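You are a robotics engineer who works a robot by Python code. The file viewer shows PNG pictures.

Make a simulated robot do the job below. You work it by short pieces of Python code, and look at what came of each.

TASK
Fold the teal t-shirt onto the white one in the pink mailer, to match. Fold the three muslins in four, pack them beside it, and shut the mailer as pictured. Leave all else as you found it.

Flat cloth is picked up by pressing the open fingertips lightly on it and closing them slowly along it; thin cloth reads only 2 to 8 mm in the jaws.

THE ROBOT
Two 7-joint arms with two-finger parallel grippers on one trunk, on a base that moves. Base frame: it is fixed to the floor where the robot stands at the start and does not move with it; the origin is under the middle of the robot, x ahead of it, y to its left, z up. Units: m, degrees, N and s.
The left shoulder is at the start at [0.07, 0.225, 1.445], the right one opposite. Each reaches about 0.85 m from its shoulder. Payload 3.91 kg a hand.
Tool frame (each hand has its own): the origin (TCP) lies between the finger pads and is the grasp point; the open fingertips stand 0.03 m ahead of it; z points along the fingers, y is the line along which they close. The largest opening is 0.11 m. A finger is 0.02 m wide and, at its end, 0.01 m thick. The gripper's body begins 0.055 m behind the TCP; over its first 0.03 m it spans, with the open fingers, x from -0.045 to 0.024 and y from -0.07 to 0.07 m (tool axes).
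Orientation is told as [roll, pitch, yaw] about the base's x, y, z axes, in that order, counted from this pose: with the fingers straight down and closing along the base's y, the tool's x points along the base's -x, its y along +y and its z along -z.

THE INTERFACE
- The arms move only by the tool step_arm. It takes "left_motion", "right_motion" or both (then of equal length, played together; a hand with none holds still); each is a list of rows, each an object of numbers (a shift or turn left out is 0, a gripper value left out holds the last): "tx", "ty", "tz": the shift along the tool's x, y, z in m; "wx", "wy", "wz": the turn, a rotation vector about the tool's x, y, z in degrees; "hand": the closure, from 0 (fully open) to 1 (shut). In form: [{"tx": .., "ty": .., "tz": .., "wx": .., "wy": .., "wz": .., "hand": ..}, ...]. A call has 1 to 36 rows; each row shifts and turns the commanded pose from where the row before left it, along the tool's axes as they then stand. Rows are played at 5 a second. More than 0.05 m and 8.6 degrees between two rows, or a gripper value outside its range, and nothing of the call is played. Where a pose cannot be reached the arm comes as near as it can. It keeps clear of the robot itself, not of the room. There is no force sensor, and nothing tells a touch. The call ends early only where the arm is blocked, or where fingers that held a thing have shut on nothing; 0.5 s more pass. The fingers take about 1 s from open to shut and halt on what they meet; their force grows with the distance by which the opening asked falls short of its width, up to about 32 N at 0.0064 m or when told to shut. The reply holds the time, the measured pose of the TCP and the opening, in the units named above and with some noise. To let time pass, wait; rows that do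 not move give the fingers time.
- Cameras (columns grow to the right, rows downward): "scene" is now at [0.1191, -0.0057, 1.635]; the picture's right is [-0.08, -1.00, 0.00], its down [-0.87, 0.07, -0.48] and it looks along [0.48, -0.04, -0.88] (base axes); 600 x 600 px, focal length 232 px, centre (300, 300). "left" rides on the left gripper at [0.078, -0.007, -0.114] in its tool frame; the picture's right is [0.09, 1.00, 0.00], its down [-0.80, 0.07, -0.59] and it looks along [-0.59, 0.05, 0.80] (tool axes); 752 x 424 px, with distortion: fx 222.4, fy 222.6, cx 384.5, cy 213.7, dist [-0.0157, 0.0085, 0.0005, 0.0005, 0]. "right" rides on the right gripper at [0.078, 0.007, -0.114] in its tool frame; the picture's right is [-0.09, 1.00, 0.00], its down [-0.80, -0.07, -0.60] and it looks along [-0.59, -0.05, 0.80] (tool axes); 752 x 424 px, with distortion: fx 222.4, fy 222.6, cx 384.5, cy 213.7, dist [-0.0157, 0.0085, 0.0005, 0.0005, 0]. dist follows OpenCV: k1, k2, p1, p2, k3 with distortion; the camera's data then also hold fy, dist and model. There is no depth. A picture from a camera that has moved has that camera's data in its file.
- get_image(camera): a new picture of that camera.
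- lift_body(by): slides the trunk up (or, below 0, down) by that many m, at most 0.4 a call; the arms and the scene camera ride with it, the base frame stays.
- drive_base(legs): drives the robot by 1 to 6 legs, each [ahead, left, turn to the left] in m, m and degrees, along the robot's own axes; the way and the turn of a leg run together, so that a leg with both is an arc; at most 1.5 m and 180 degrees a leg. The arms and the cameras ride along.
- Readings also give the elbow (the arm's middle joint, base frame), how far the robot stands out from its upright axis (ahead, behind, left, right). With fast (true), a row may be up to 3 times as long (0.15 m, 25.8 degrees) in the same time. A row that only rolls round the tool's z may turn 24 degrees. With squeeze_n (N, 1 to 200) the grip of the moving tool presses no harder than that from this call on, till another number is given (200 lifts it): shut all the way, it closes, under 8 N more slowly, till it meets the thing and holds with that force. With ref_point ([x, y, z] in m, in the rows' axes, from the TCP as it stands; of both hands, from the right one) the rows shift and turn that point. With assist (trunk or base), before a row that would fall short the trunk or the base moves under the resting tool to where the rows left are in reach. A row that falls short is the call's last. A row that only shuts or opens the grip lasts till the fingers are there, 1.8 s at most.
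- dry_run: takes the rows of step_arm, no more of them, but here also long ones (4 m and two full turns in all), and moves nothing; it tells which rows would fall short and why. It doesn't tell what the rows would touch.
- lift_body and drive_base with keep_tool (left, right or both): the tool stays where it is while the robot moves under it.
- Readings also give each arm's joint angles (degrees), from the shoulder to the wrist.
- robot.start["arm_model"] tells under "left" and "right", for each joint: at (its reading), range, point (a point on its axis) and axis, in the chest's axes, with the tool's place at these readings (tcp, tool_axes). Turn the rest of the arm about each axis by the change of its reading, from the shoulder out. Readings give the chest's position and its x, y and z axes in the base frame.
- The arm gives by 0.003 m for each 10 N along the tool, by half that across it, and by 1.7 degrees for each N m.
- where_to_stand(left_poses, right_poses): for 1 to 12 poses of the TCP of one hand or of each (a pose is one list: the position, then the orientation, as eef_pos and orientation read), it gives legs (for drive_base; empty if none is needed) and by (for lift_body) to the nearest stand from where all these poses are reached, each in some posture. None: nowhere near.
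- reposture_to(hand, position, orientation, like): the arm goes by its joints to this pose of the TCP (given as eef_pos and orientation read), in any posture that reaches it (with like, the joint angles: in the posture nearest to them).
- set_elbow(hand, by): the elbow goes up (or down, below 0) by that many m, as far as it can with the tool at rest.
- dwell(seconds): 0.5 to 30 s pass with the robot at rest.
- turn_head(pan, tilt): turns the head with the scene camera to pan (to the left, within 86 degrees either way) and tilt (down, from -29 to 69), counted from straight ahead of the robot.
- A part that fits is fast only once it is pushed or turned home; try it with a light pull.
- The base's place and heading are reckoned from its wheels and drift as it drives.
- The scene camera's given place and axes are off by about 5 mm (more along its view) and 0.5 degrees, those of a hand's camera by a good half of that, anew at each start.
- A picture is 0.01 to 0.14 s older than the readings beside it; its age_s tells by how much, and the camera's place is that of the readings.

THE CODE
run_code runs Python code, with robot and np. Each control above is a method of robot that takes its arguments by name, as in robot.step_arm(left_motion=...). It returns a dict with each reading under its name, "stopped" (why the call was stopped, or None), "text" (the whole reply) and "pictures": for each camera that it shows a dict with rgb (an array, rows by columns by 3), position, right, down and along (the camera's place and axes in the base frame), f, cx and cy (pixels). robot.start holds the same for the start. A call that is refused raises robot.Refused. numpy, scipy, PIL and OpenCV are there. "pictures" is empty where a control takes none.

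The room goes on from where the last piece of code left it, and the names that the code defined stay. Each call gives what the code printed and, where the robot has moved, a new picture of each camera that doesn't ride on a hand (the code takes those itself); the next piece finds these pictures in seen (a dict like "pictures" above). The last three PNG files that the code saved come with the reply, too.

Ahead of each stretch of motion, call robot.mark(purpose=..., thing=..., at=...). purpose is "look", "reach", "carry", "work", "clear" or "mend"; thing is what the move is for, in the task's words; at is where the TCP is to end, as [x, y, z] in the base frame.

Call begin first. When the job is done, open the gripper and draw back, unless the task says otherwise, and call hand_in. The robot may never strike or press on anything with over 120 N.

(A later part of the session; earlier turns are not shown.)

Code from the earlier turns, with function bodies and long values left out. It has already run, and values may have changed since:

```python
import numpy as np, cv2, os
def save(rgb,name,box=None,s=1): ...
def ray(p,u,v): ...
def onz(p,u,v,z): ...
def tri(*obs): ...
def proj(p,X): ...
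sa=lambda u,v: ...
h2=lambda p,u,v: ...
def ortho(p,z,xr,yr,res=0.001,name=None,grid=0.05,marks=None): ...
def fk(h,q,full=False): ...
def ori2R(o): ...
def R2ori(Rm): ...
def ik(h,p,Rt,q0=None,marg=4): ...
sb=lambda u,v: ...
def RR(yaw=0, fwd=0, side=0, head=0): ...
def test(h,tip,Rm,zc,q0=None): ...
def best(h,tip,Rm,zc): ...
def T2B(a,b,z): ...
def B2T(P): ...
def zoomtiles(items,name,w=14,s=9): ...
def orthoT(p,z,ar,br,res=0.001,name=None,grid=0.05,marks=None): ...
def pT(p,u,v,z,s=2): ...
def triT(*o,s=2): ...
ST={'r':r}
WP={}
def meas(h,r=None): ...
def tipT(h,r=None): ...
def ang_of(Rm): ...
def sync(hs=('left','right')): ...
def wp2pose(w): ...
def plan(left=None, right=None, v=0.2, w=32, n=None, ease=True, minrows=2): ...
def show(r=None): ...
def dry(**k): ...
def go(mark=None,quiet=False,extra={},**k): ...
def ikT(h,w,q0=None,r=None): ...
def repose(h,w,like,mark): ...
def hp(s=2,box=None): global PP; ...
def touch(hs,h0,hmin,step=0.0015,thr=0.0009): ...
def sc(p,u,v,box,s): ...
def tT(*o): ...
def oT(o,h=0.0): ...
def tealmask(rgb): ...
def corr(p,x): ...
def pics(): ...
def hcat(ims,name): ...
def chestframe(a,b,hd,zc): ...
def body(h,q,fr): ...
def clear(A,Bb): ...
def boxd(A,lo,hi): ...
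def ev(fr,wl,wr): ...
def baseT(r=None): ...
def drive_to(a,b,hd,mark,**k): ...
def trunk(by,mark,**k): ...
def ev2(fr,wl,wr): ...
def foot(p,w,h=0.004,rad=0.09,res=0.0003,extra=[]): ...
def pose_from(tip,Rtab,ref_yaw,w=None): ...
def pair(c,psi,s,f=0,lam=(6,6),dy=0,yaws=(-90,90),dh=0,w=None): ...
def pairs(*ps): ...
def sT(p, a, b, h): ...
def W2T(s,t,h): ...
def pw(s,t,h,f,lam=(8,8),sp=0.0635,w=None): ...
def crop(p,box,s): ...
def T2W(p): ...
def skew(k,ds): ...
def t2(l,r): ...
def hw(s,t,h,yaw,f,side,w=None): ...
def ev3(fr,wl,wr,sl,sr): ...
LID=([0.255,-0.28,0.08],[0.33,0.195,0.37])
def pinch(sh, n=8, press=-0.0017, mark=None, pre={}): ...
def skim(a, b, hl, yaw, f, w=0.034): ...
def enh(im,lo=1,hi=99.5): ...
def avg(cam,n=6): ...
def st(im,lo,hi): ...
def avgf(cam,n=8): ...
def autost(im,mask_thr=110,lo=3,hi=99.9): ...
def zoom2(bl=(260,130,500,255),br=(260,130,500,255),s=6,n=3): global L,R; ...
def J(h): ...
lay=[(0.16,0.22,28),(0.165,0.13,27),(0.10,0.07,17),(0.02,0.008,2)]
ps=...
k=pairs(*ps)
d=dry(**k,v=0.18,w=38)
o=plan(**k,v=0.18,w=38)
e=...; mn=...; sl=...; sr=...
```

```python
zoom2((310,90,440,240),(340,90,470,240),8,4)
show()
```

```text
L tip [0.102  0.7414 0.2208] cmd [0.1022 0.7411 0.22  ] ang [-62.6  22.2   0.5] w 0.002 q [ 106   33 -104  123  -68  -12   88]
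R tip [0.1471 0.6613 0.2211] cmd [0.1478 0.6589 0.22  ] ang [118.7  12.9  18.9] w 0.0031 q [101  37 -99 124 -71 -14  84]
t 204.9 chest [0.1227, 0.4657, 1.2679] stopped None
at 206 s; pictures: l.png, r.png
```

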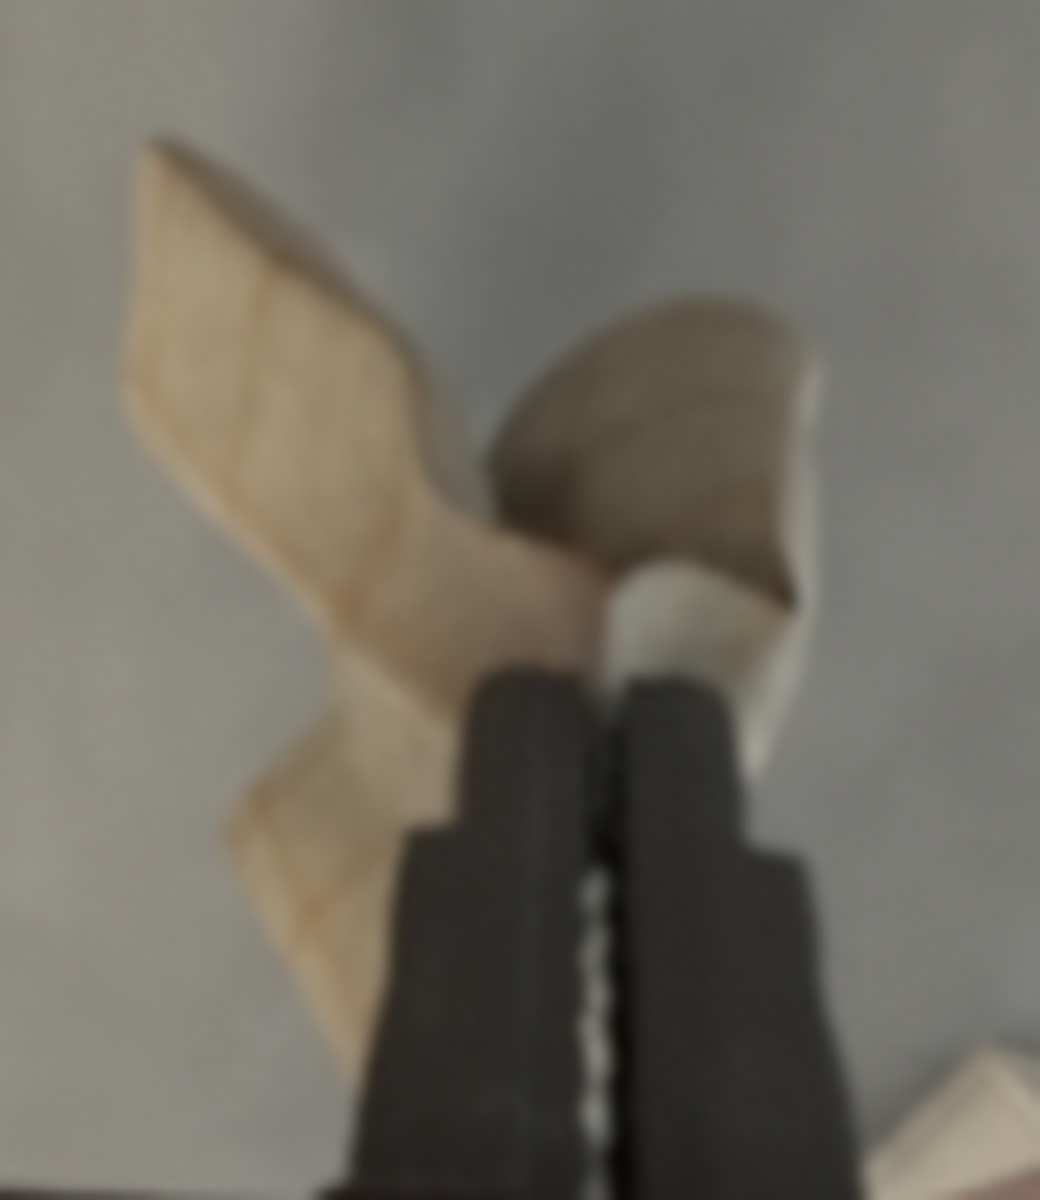

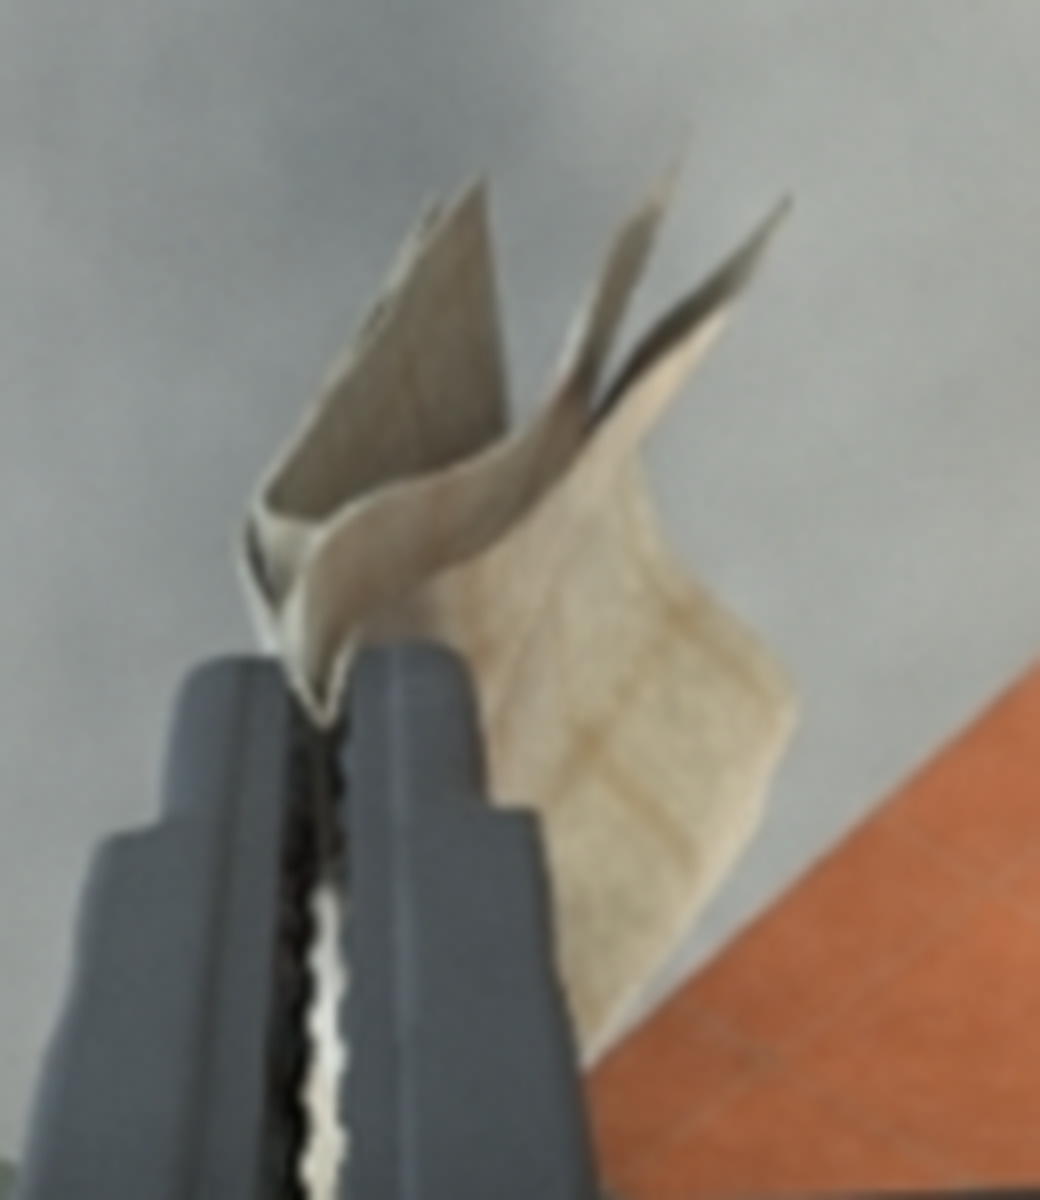

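```python
print('start stand',B2T(np.array([0,0,0.])),ST['r']['stands out'],ST['r']['left_elbow'],ST['r']['right_elbow'])
def T2Wp(P_): 
    return np.array([T2W(p) for p in P_])
lay=[(-0.055,0.19,16),(0.0,0.14,14),(0.08,0.055,12),(0.128,0.008,12)]
for (a,b,hd) in [(-0.40,-0.05,-6.5),(-0.37,-0.05,-6.5)]:
  for zc in (1.27,):
    fr=chestframe(a,b,hd,zc); sl=J('left'); sr=J('right')
    for s,h,f in lay:
        wl,wr=pw(s,-0.152,h,f,(11,7),0.047)
        e=ev3(fr,wl,wr,sl,sr); sl,sr=e[3],e[4]; print(a,e)
save(robot.start['pictures']['scene']['rgb'],'s.png',None,2)
```

```text
start stand [-0.43185412  0.04310477  0.        ] [0.47, 0.26, 0.44, 0.46] [0.177, 0.953, 1.335] [0.602, 0.325, 1.3129]
-0.4 (0, 0, 0.043, [102, 35, -107, 122, -64, -12, 83], [98, 30, -101, 119, -72, -13, 86])
-0.4 (0, 0, 0.043, [96, 32, -111, 107, -57, -10, 72], [92, 28, -105, 104, -66, -13, 73])
-0.4 (0, 0, 0.043, [86, 21, -114, 79, -49, -3, 58], [83, 18, -109, 75, -56, -7, 56])
-0.4 (0, 0, 0.043, [80, 12, -117, 58, -44, 4, 51], [78, 8, -112, 53, -50, 0, 48])
-0.37 (0, 0, 0.043, [102, 35, -106, 127, -66, -14, 89], [98, 31, -101, 125, -74, -14, 91])
-0.37 (0, 0, 0.043, [95, 33, -109, 112, -60, -13, 76], [92, 30, -104, 110, -67, -15, 77])
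-0.37 (0, 0, 0.043, [86, 24, -113, 86, -50, -7, 60], [83, 21, -108, 83, -56, -11, 60])
-0.37 (0, 0, 0.043, [80, 16, -115, 67, -45, -1, 53], [78, 14, -110, 64, -51, -6, 50])
at 206 s; pictures: s.png
```

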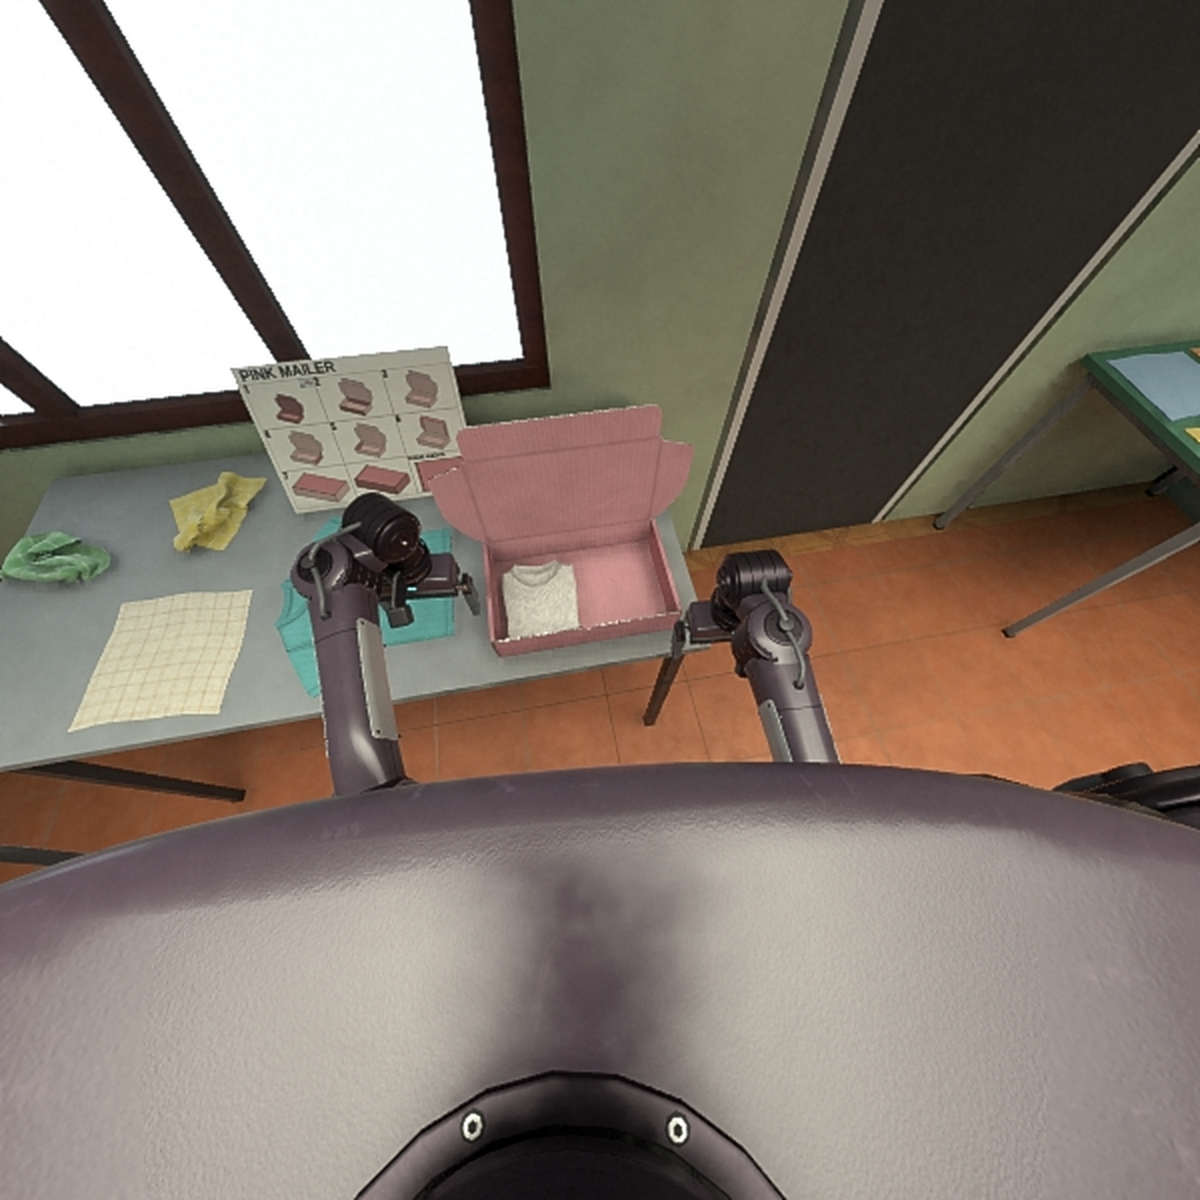

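```python
drive_to(-0.41,-0.05,-6.5,('carry','cream muslin'))
P=hp(2); save(P['scene']['rgb'],'s.png',(150,170,450,400),4)
```

```text
base [-0.411 -0.046 -6.2  ]
L tip [ 0.0333 -0.057   0.2212] cmd [ 0.0333 -0.057   0.2212] ang [-95.5  18.9 -11.9] w 0.002 q [ 106   33 -104  123  -68  -12   88]
R tip [ 0.0243 -0.1488  0.2204] cmd [ 0.0243 -0.1488  0.2204] ang [84.2 21.2  8.4] w 0.0031 q [101  37 -99 124 -71 -14  84]
t 209.4 chest [0.0325, -0.0906, 1.2679] stopped None
at 209 s; pictures: scene, l.png, r.png, s.png
```

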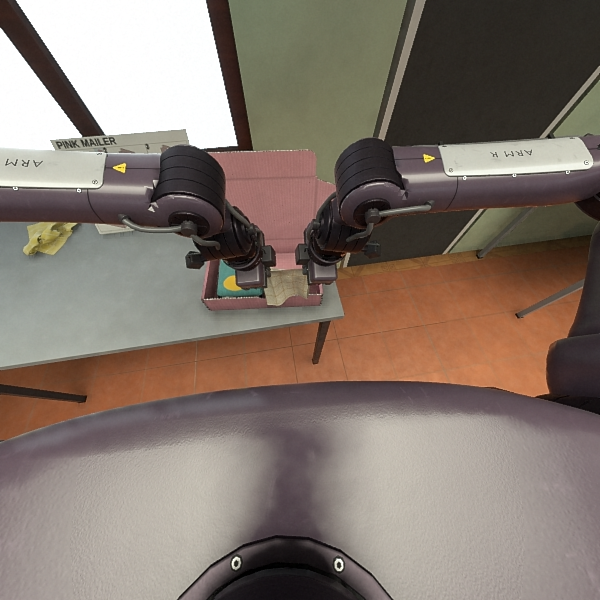

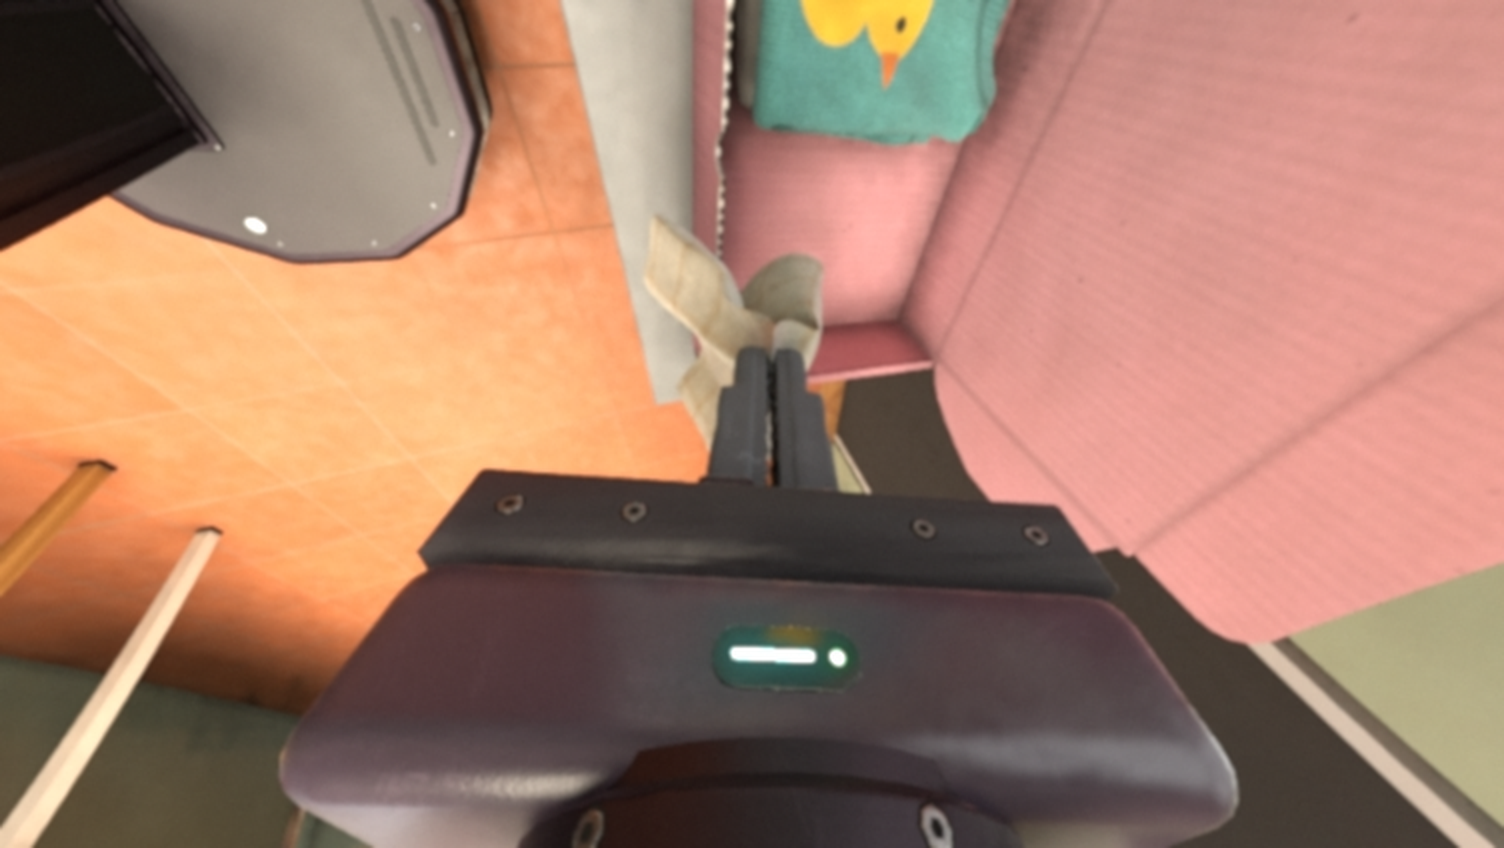

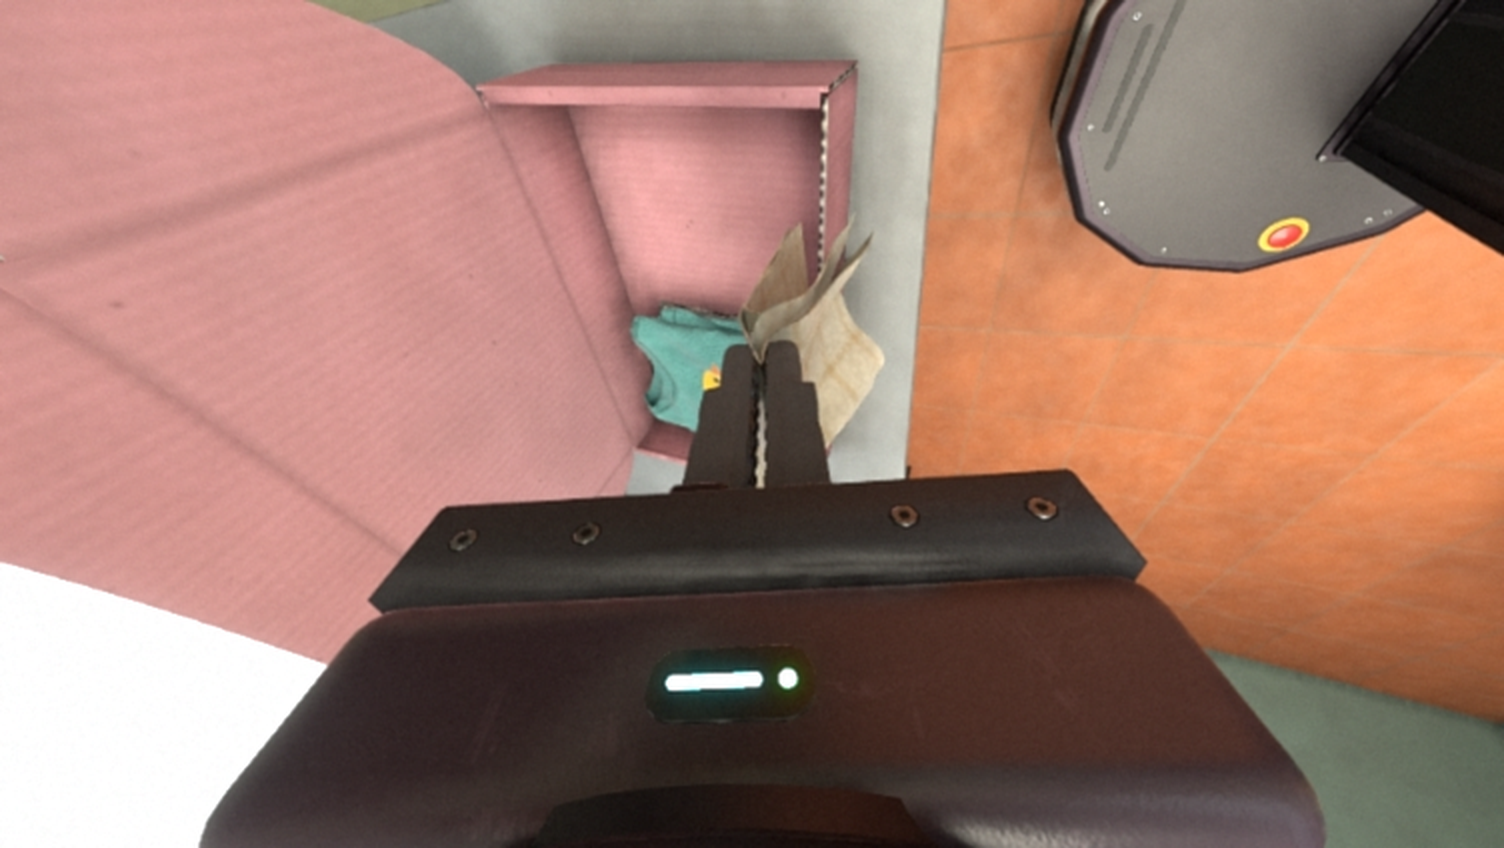

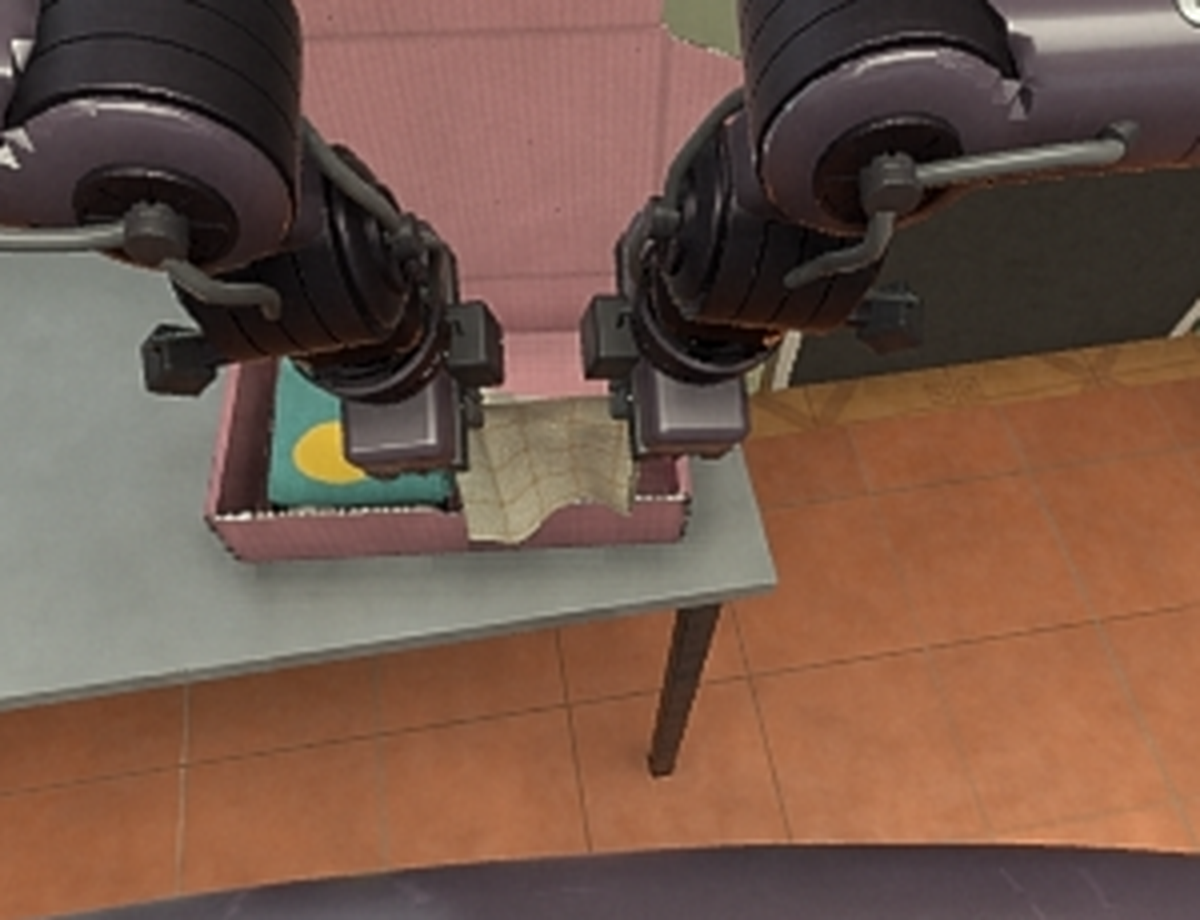

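```python
L=P['left'];R=P['right'];S=P['scene']
print('FR bottom',oT(h2(R,857,61),0.0),'FR top',oT(h2(R,830,95),0.077))
print('BR top',tT(h2(R,481,93),h2(L,935,363)),oT(h2(R,478,88),0.08))
print('front top R',oT(h2(R,824,110),0.077),oT(h2(R,820,265),0.077),'L',oT(h2(L,730,5),0.077),oT(h2(L,721,240),0.077))
print('right wall inner top',oT(h2(R,820,108),0.075),oT(h2(R,495,105),0.075))
print('back floor',oT(h2(R,570,110),0.003),oT(h2(R,635,310),0.003),oT(h2(L,903,320),0.003),oT(h2(L,962,145),0.003))
print('hinge',oT(h2(R,638,447),0.08),oT(h2(L,1105,5),0.08))
print('shirt right edge',oT(h2(L,756,122),0.04),oT(h2(L,950,140),0.045),oT(h2(R,663,305),0.02),oT(h2(R,740,316),0.02))
print('table edge',oT(h2(R,945,5),0),oT(h2(R,907,460),0),oT(h2(L,560,5),0),oT(h2(L,657,403),0))
bx=(150,170,450,400)
print('scene FL bot',oT(sc(S,238,561,bx,4),0),'FR bot',oT(sc(S,683,541,bx,4),0),'FL top',oT(sc(S,207,518,bx,4),0.077),'table corner',oT(sc(S,777,581,bx,4),0))
```

```text
FR bottom [ 0.0351 -0.2041  0.    ] FR top [ 0.0326 -0.2022  0.077 ]
BR top (array([ 0.2528, -0.2322,  0.0757]), [0.0011, 0.0011]) [ 0.25   -0.2349  0.08  ]
front top R [ 0.0362 -0.1965  0.077 ] [ 0.0474 -0.1145  0.077 ] L [0.0647 0.0284 0.077 ] [ 0.051  -0.0765  0.077 ]
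right wall inner top [ 0.0387 -0.1972  0.075 ] [ 0.249  -0.2251  0.075 ]
back floor [ 0.2557 -0.2074  0.003 ] [ 0.2792 -0.0314  0.003 ] [ 0.2584 -0.2311  0.003 ] [ 0.2725 -0.0665  0.003 ]
hinge [0.2914 0.1038 0.08  ] [0.2783 0.0209 0.08  ]
shirt right edge [ 0.087  -0.0263  0.04  ] [ 0.2264 -0.0478  0.045 ] [ 0.2269 -0.0484  0.02  ] [ 0.147  -0.0381  0.02  ]
table edge [-0.0127 -0.2206  0.    ] [-0.0035  0.1574  0.    ] [-0.007   0.0252  0.    ] [-0.0136 -0.2696  0.    ]
scene FL bot [0.0841 0.15   0.    ] FR bot [ 0.0365 -0.2038  0.    ] FL top [0.0803 0.1469 0.077 ] table corner [-0.0121 -0.2691  0.    ]
at 209 s; pictures: none, as the robot has not moved
```

```python
WO=np.array([0.0875,0.0422]); WD=-7.3
print(T2W(tipT('left')),T2W(tipT('right')))
TM=-0.15
path=[(-0.058,0.195,18),(-0.058,0.165,16),(-0.02,0.14,14),(0.04,0.10,12),(0.085,0.052,12),(0.112,0.024,12)]
k=pairs(*[pw(s,TM,h,f,(10,7.5),0.047) for s,h,f in path])
d=dry(**k,v=0.13)
if 'every row' in d['text']:
    go(**k,v=0.13,mark=('carry','cream muslin'))
    P=hp(2); save(P['scene']['rgb'],'s.png',(150,170,450,400),4)
```

```text
[-0.0412 -0.1053  0.2212] [-0.0384 -0.1975  0.2204]
rows 12 every row is in reach
L tip [ 0.1855 -0.0723  0.0245] cmd [ 0.1855 -0.0742  0.024 ] ang [-97.4  10.7 -11.7] w 0.002 q [  83   14 -116   67  -47    0   53]
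R tip [ 0.1747 -0.1637  0.0244] cmd [ 0.1736 -0.1674  0.024 ] ang [82.8 12.8  5.9] w 0.0031 q [  82   15 -112   67  -51   -4   54]
t 214.0 chest [0.0353, -0.0871, 1.2684] stopped None
at 214 s; pictures: scene, l.png, r.png, s.png
```

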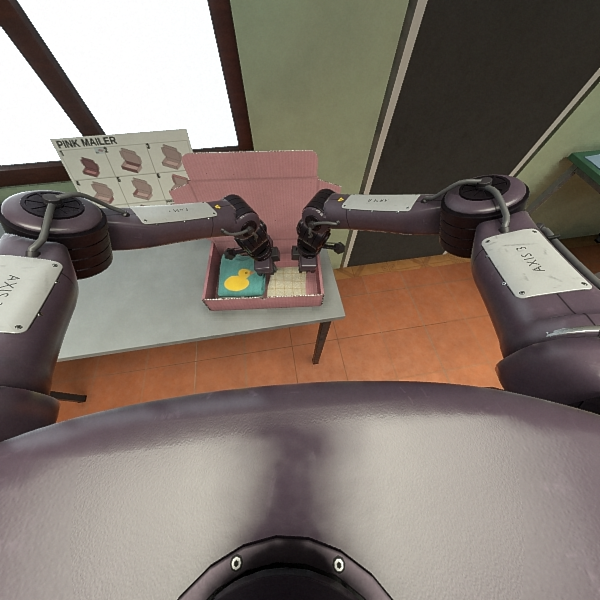

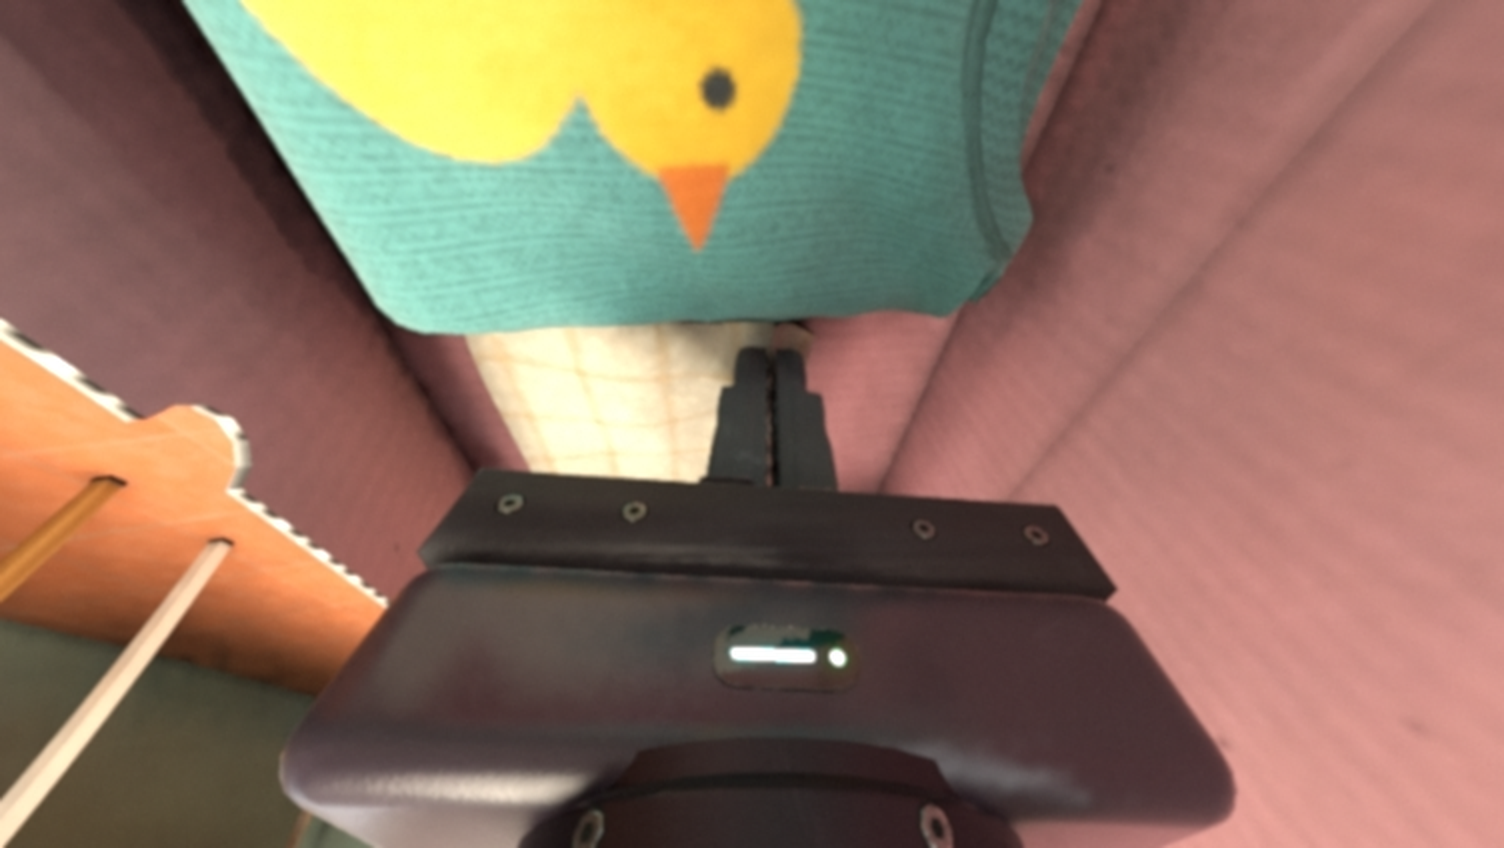

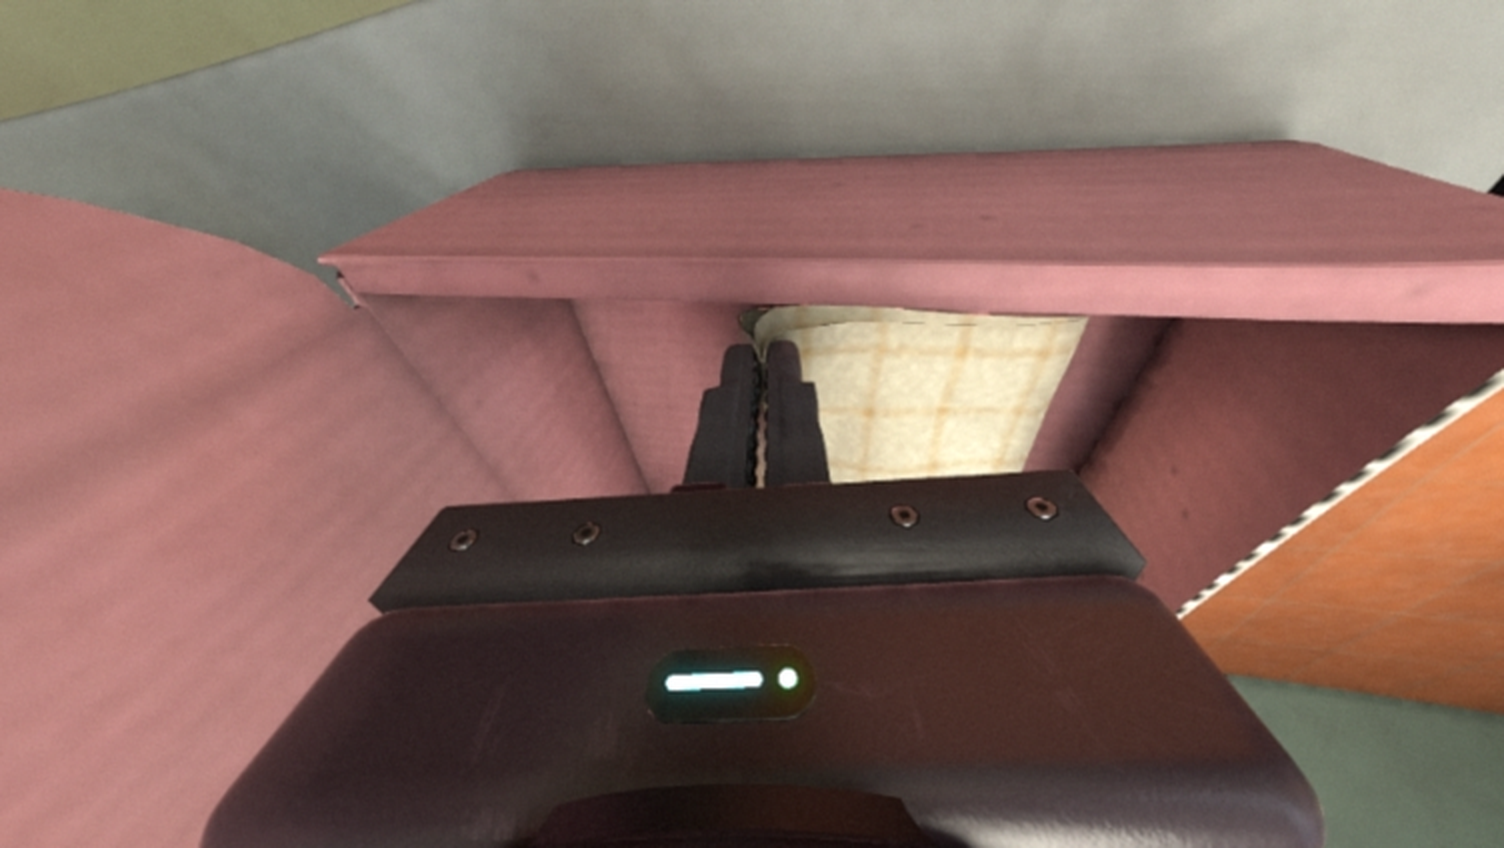

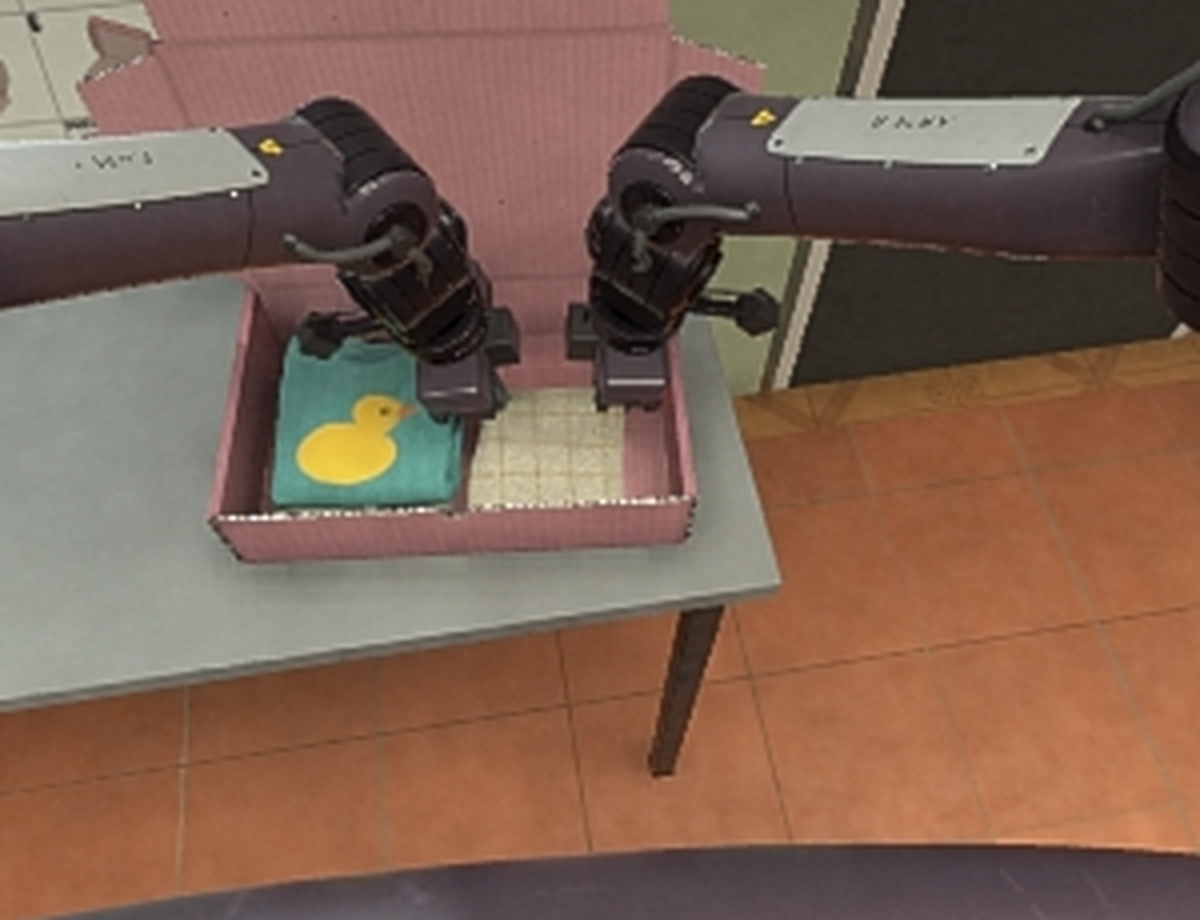

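```python
sync()
k=pairs(pw(0.126,TM,0.009,13,(10,7.5),0.0465))
go(**k,v=0.06,mark=('carry','cream muslin'),quiet=True)
k=pairs(pw(0.135,TM,0.011,17,(10,7.5),0.0465,w=0.024))
go(**k,n=2,mark=('clear','cream muslin'),quiet=True)
k=pairs(pw(0.137,TM,0.045,18,(10,7.5),0.048,w=0.03),pw(0.10,TM,0.11,16,(8,6),0.06,w=0.04))
go(**k,v=0.16)
P=hp(2); save(P['scene']['rgb'],'s.png',(150,170,450,400),4)
```

```text
L tip [ 0.176  -0.0598  0.109 ] cmd [ 0.1753 -0.0598  0.11  ] ang [-96.9  14.7  -9.9] w 0.0413 q [  94   21 -114   83  -54   -4   61]
R tip [ 0.1598 -0.1805  0.1101] cmd [ 0.16   -0.1788  0.11  ] ang [83.  16.6  4. ] w 0.0382 q [  92   24 -110   85  -58   -8   61]
t 218.5 chest [0.0352, -0.0872, 1.2678] stopped None
at 219 s; pictures: scene, l.png, r.png, s.png
```

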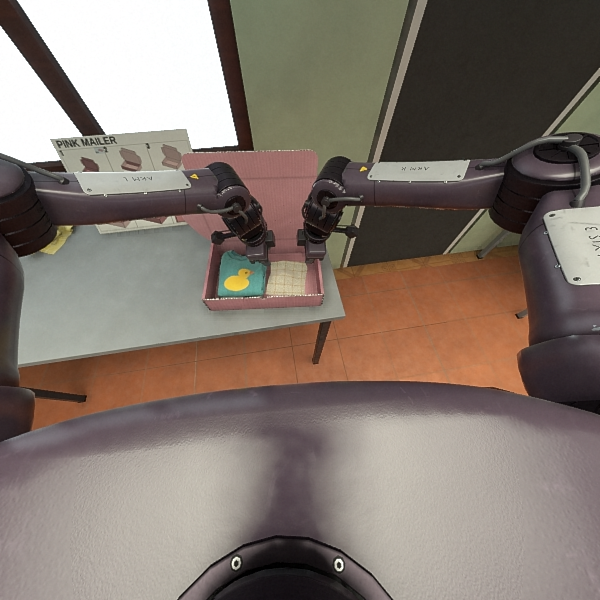

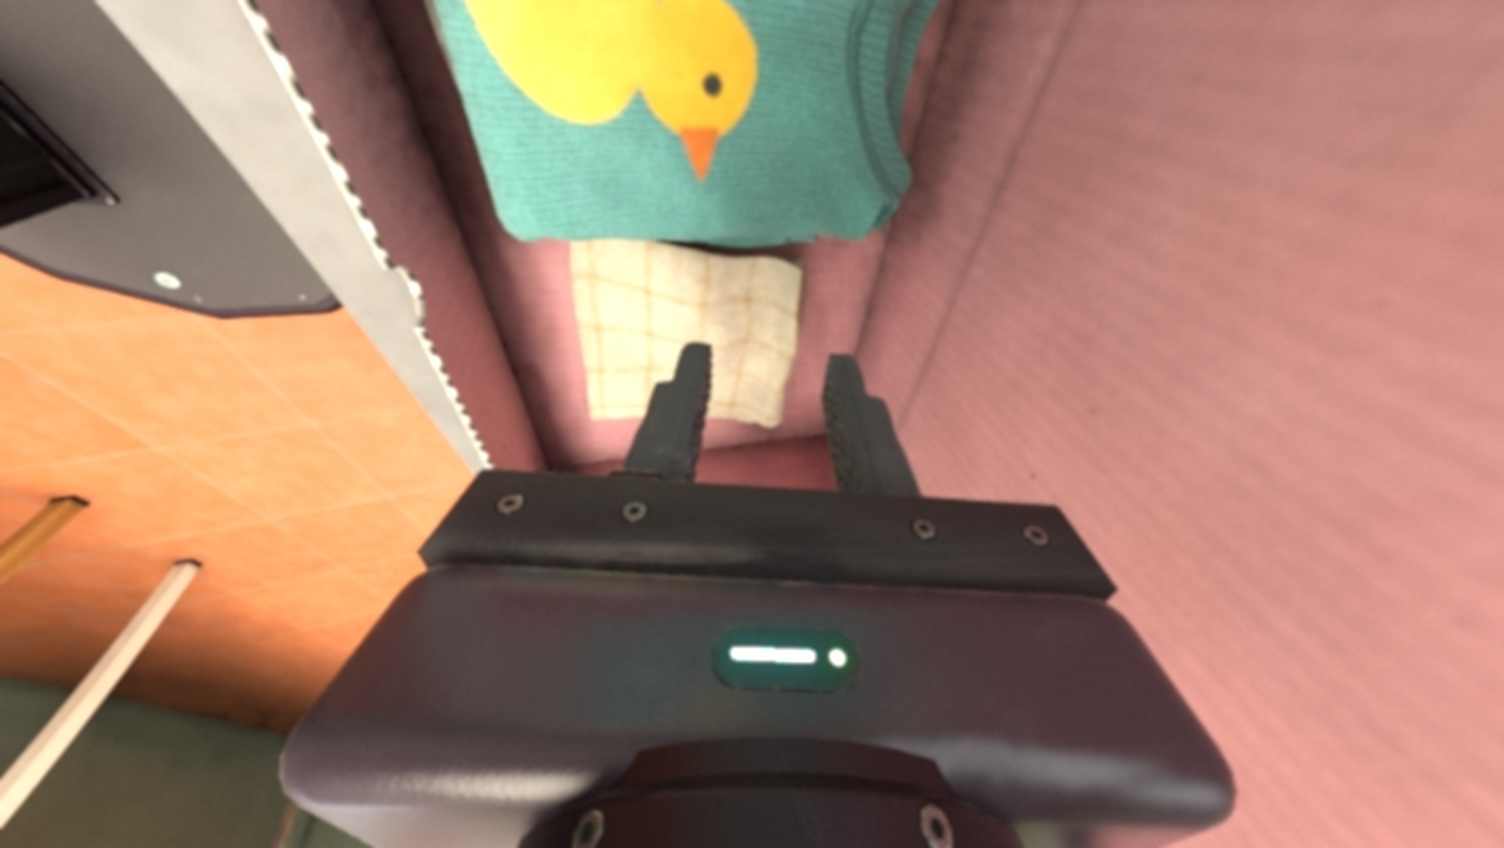

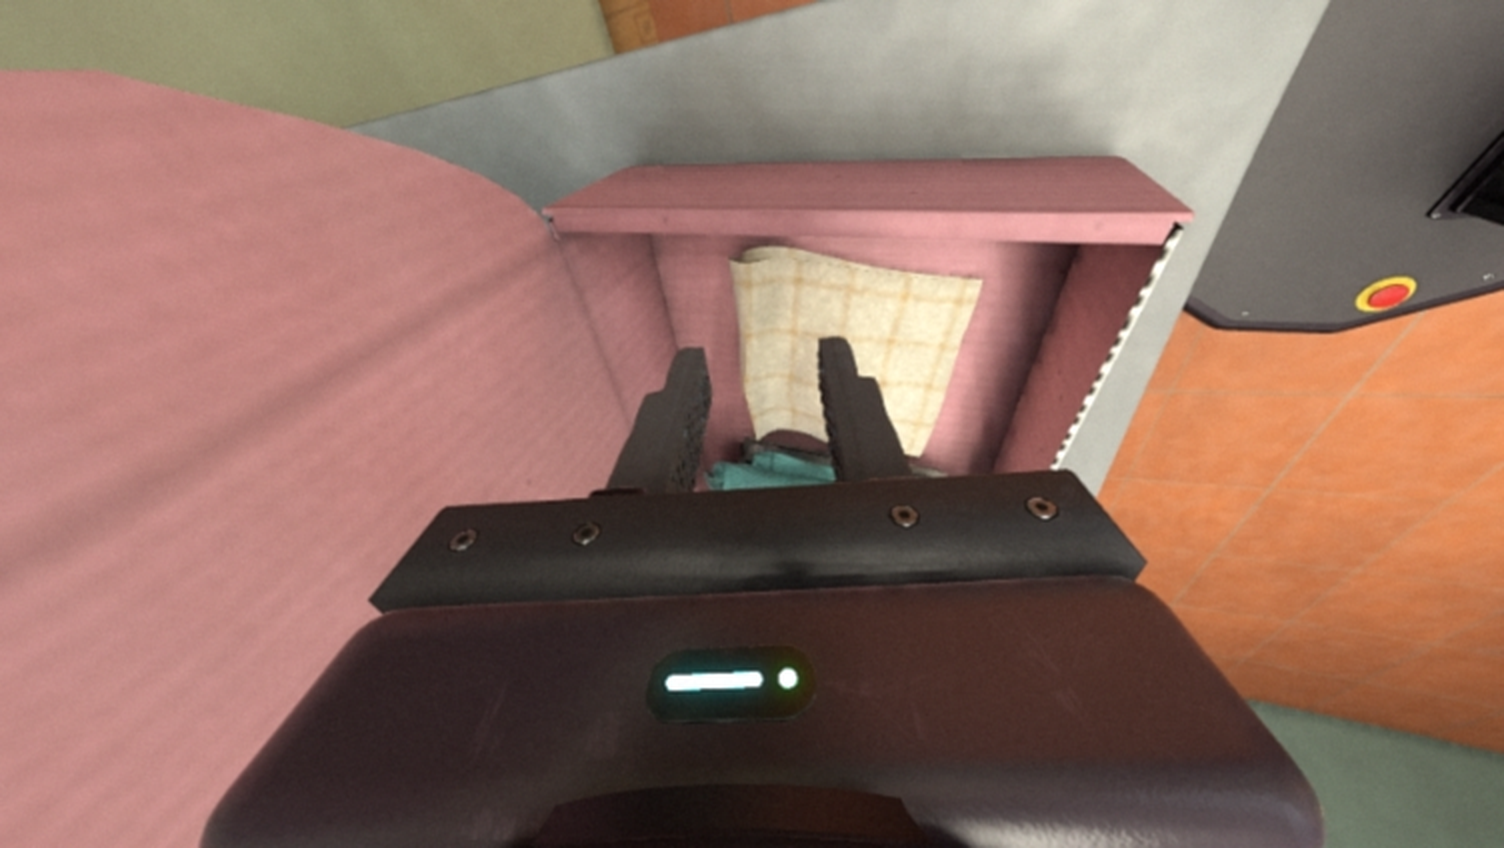

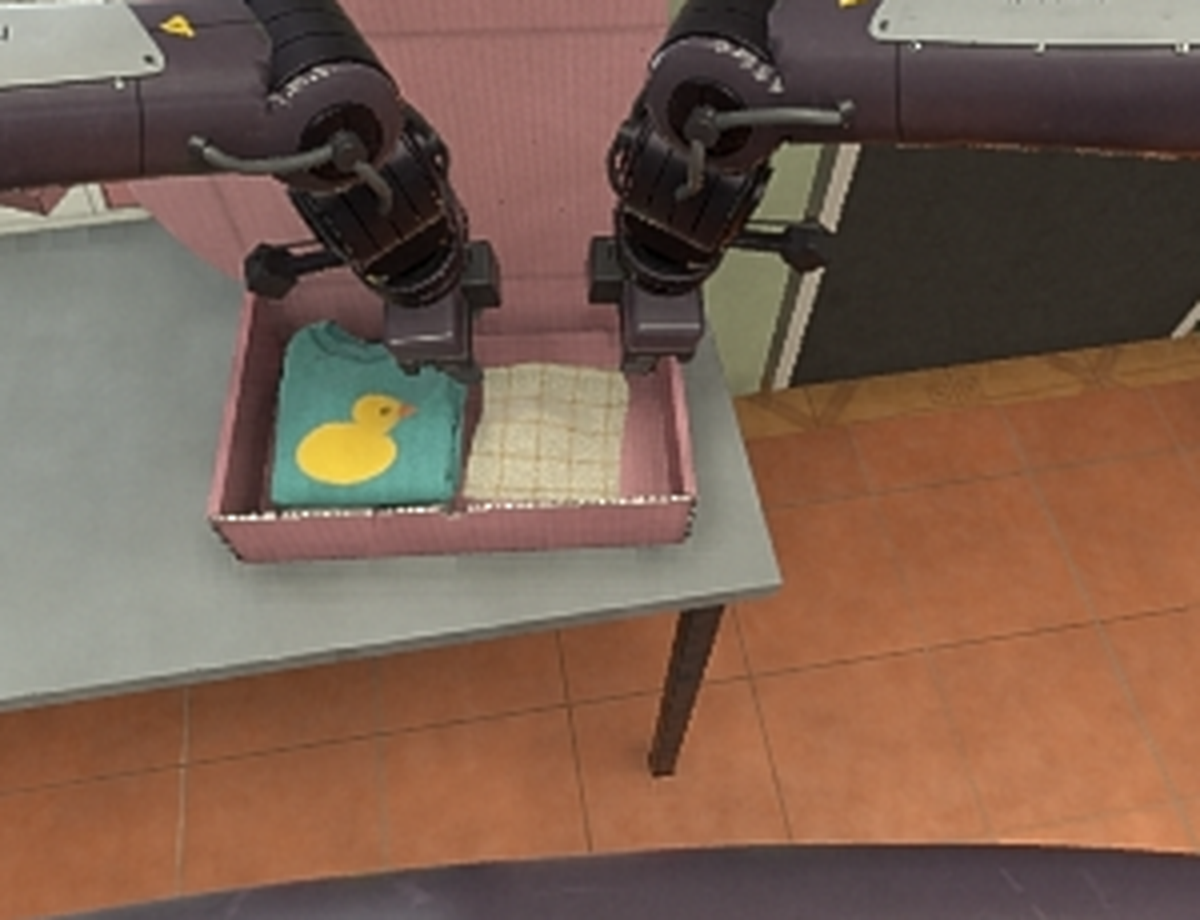

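```python
L=P['left'];R=P['right']
for n_,o in dict(FR=h2(R,981,280),BR=h2(R,731,261),FL=h2(R,920,457),BL=h2(R,757,442)).items(): print(n_,T2W(oT(o,0.008)))
print('BL',T2W(tT(h2(R,757,442),h2(L,802,266))[0]),'BR',T2W(tT(h2(R,731,261),h2(L,776,427))[0]),'FR',T2W(tT(h2(R,981,280),h2(L,592,420))[0]))
zoom2((270,100,420,225),(350,110,510,245),9,4)
```

```text
FR [ 0.0194 -0.2008  0.008 ]
BR [ 0.1507 -0.2069  0.008 ]
FL [ 0.0309 -0.0713  0.008 ]
BL [ 0.151  -0.0645  0.008 ]
BL [ 0.1397 -0.0893  0.0312] BR [ 0.1425 -0.2131  0.0219] FR [ 0.0188 -0.2002  0.0069]
at 219 s; pictures: l.png, r.png
```

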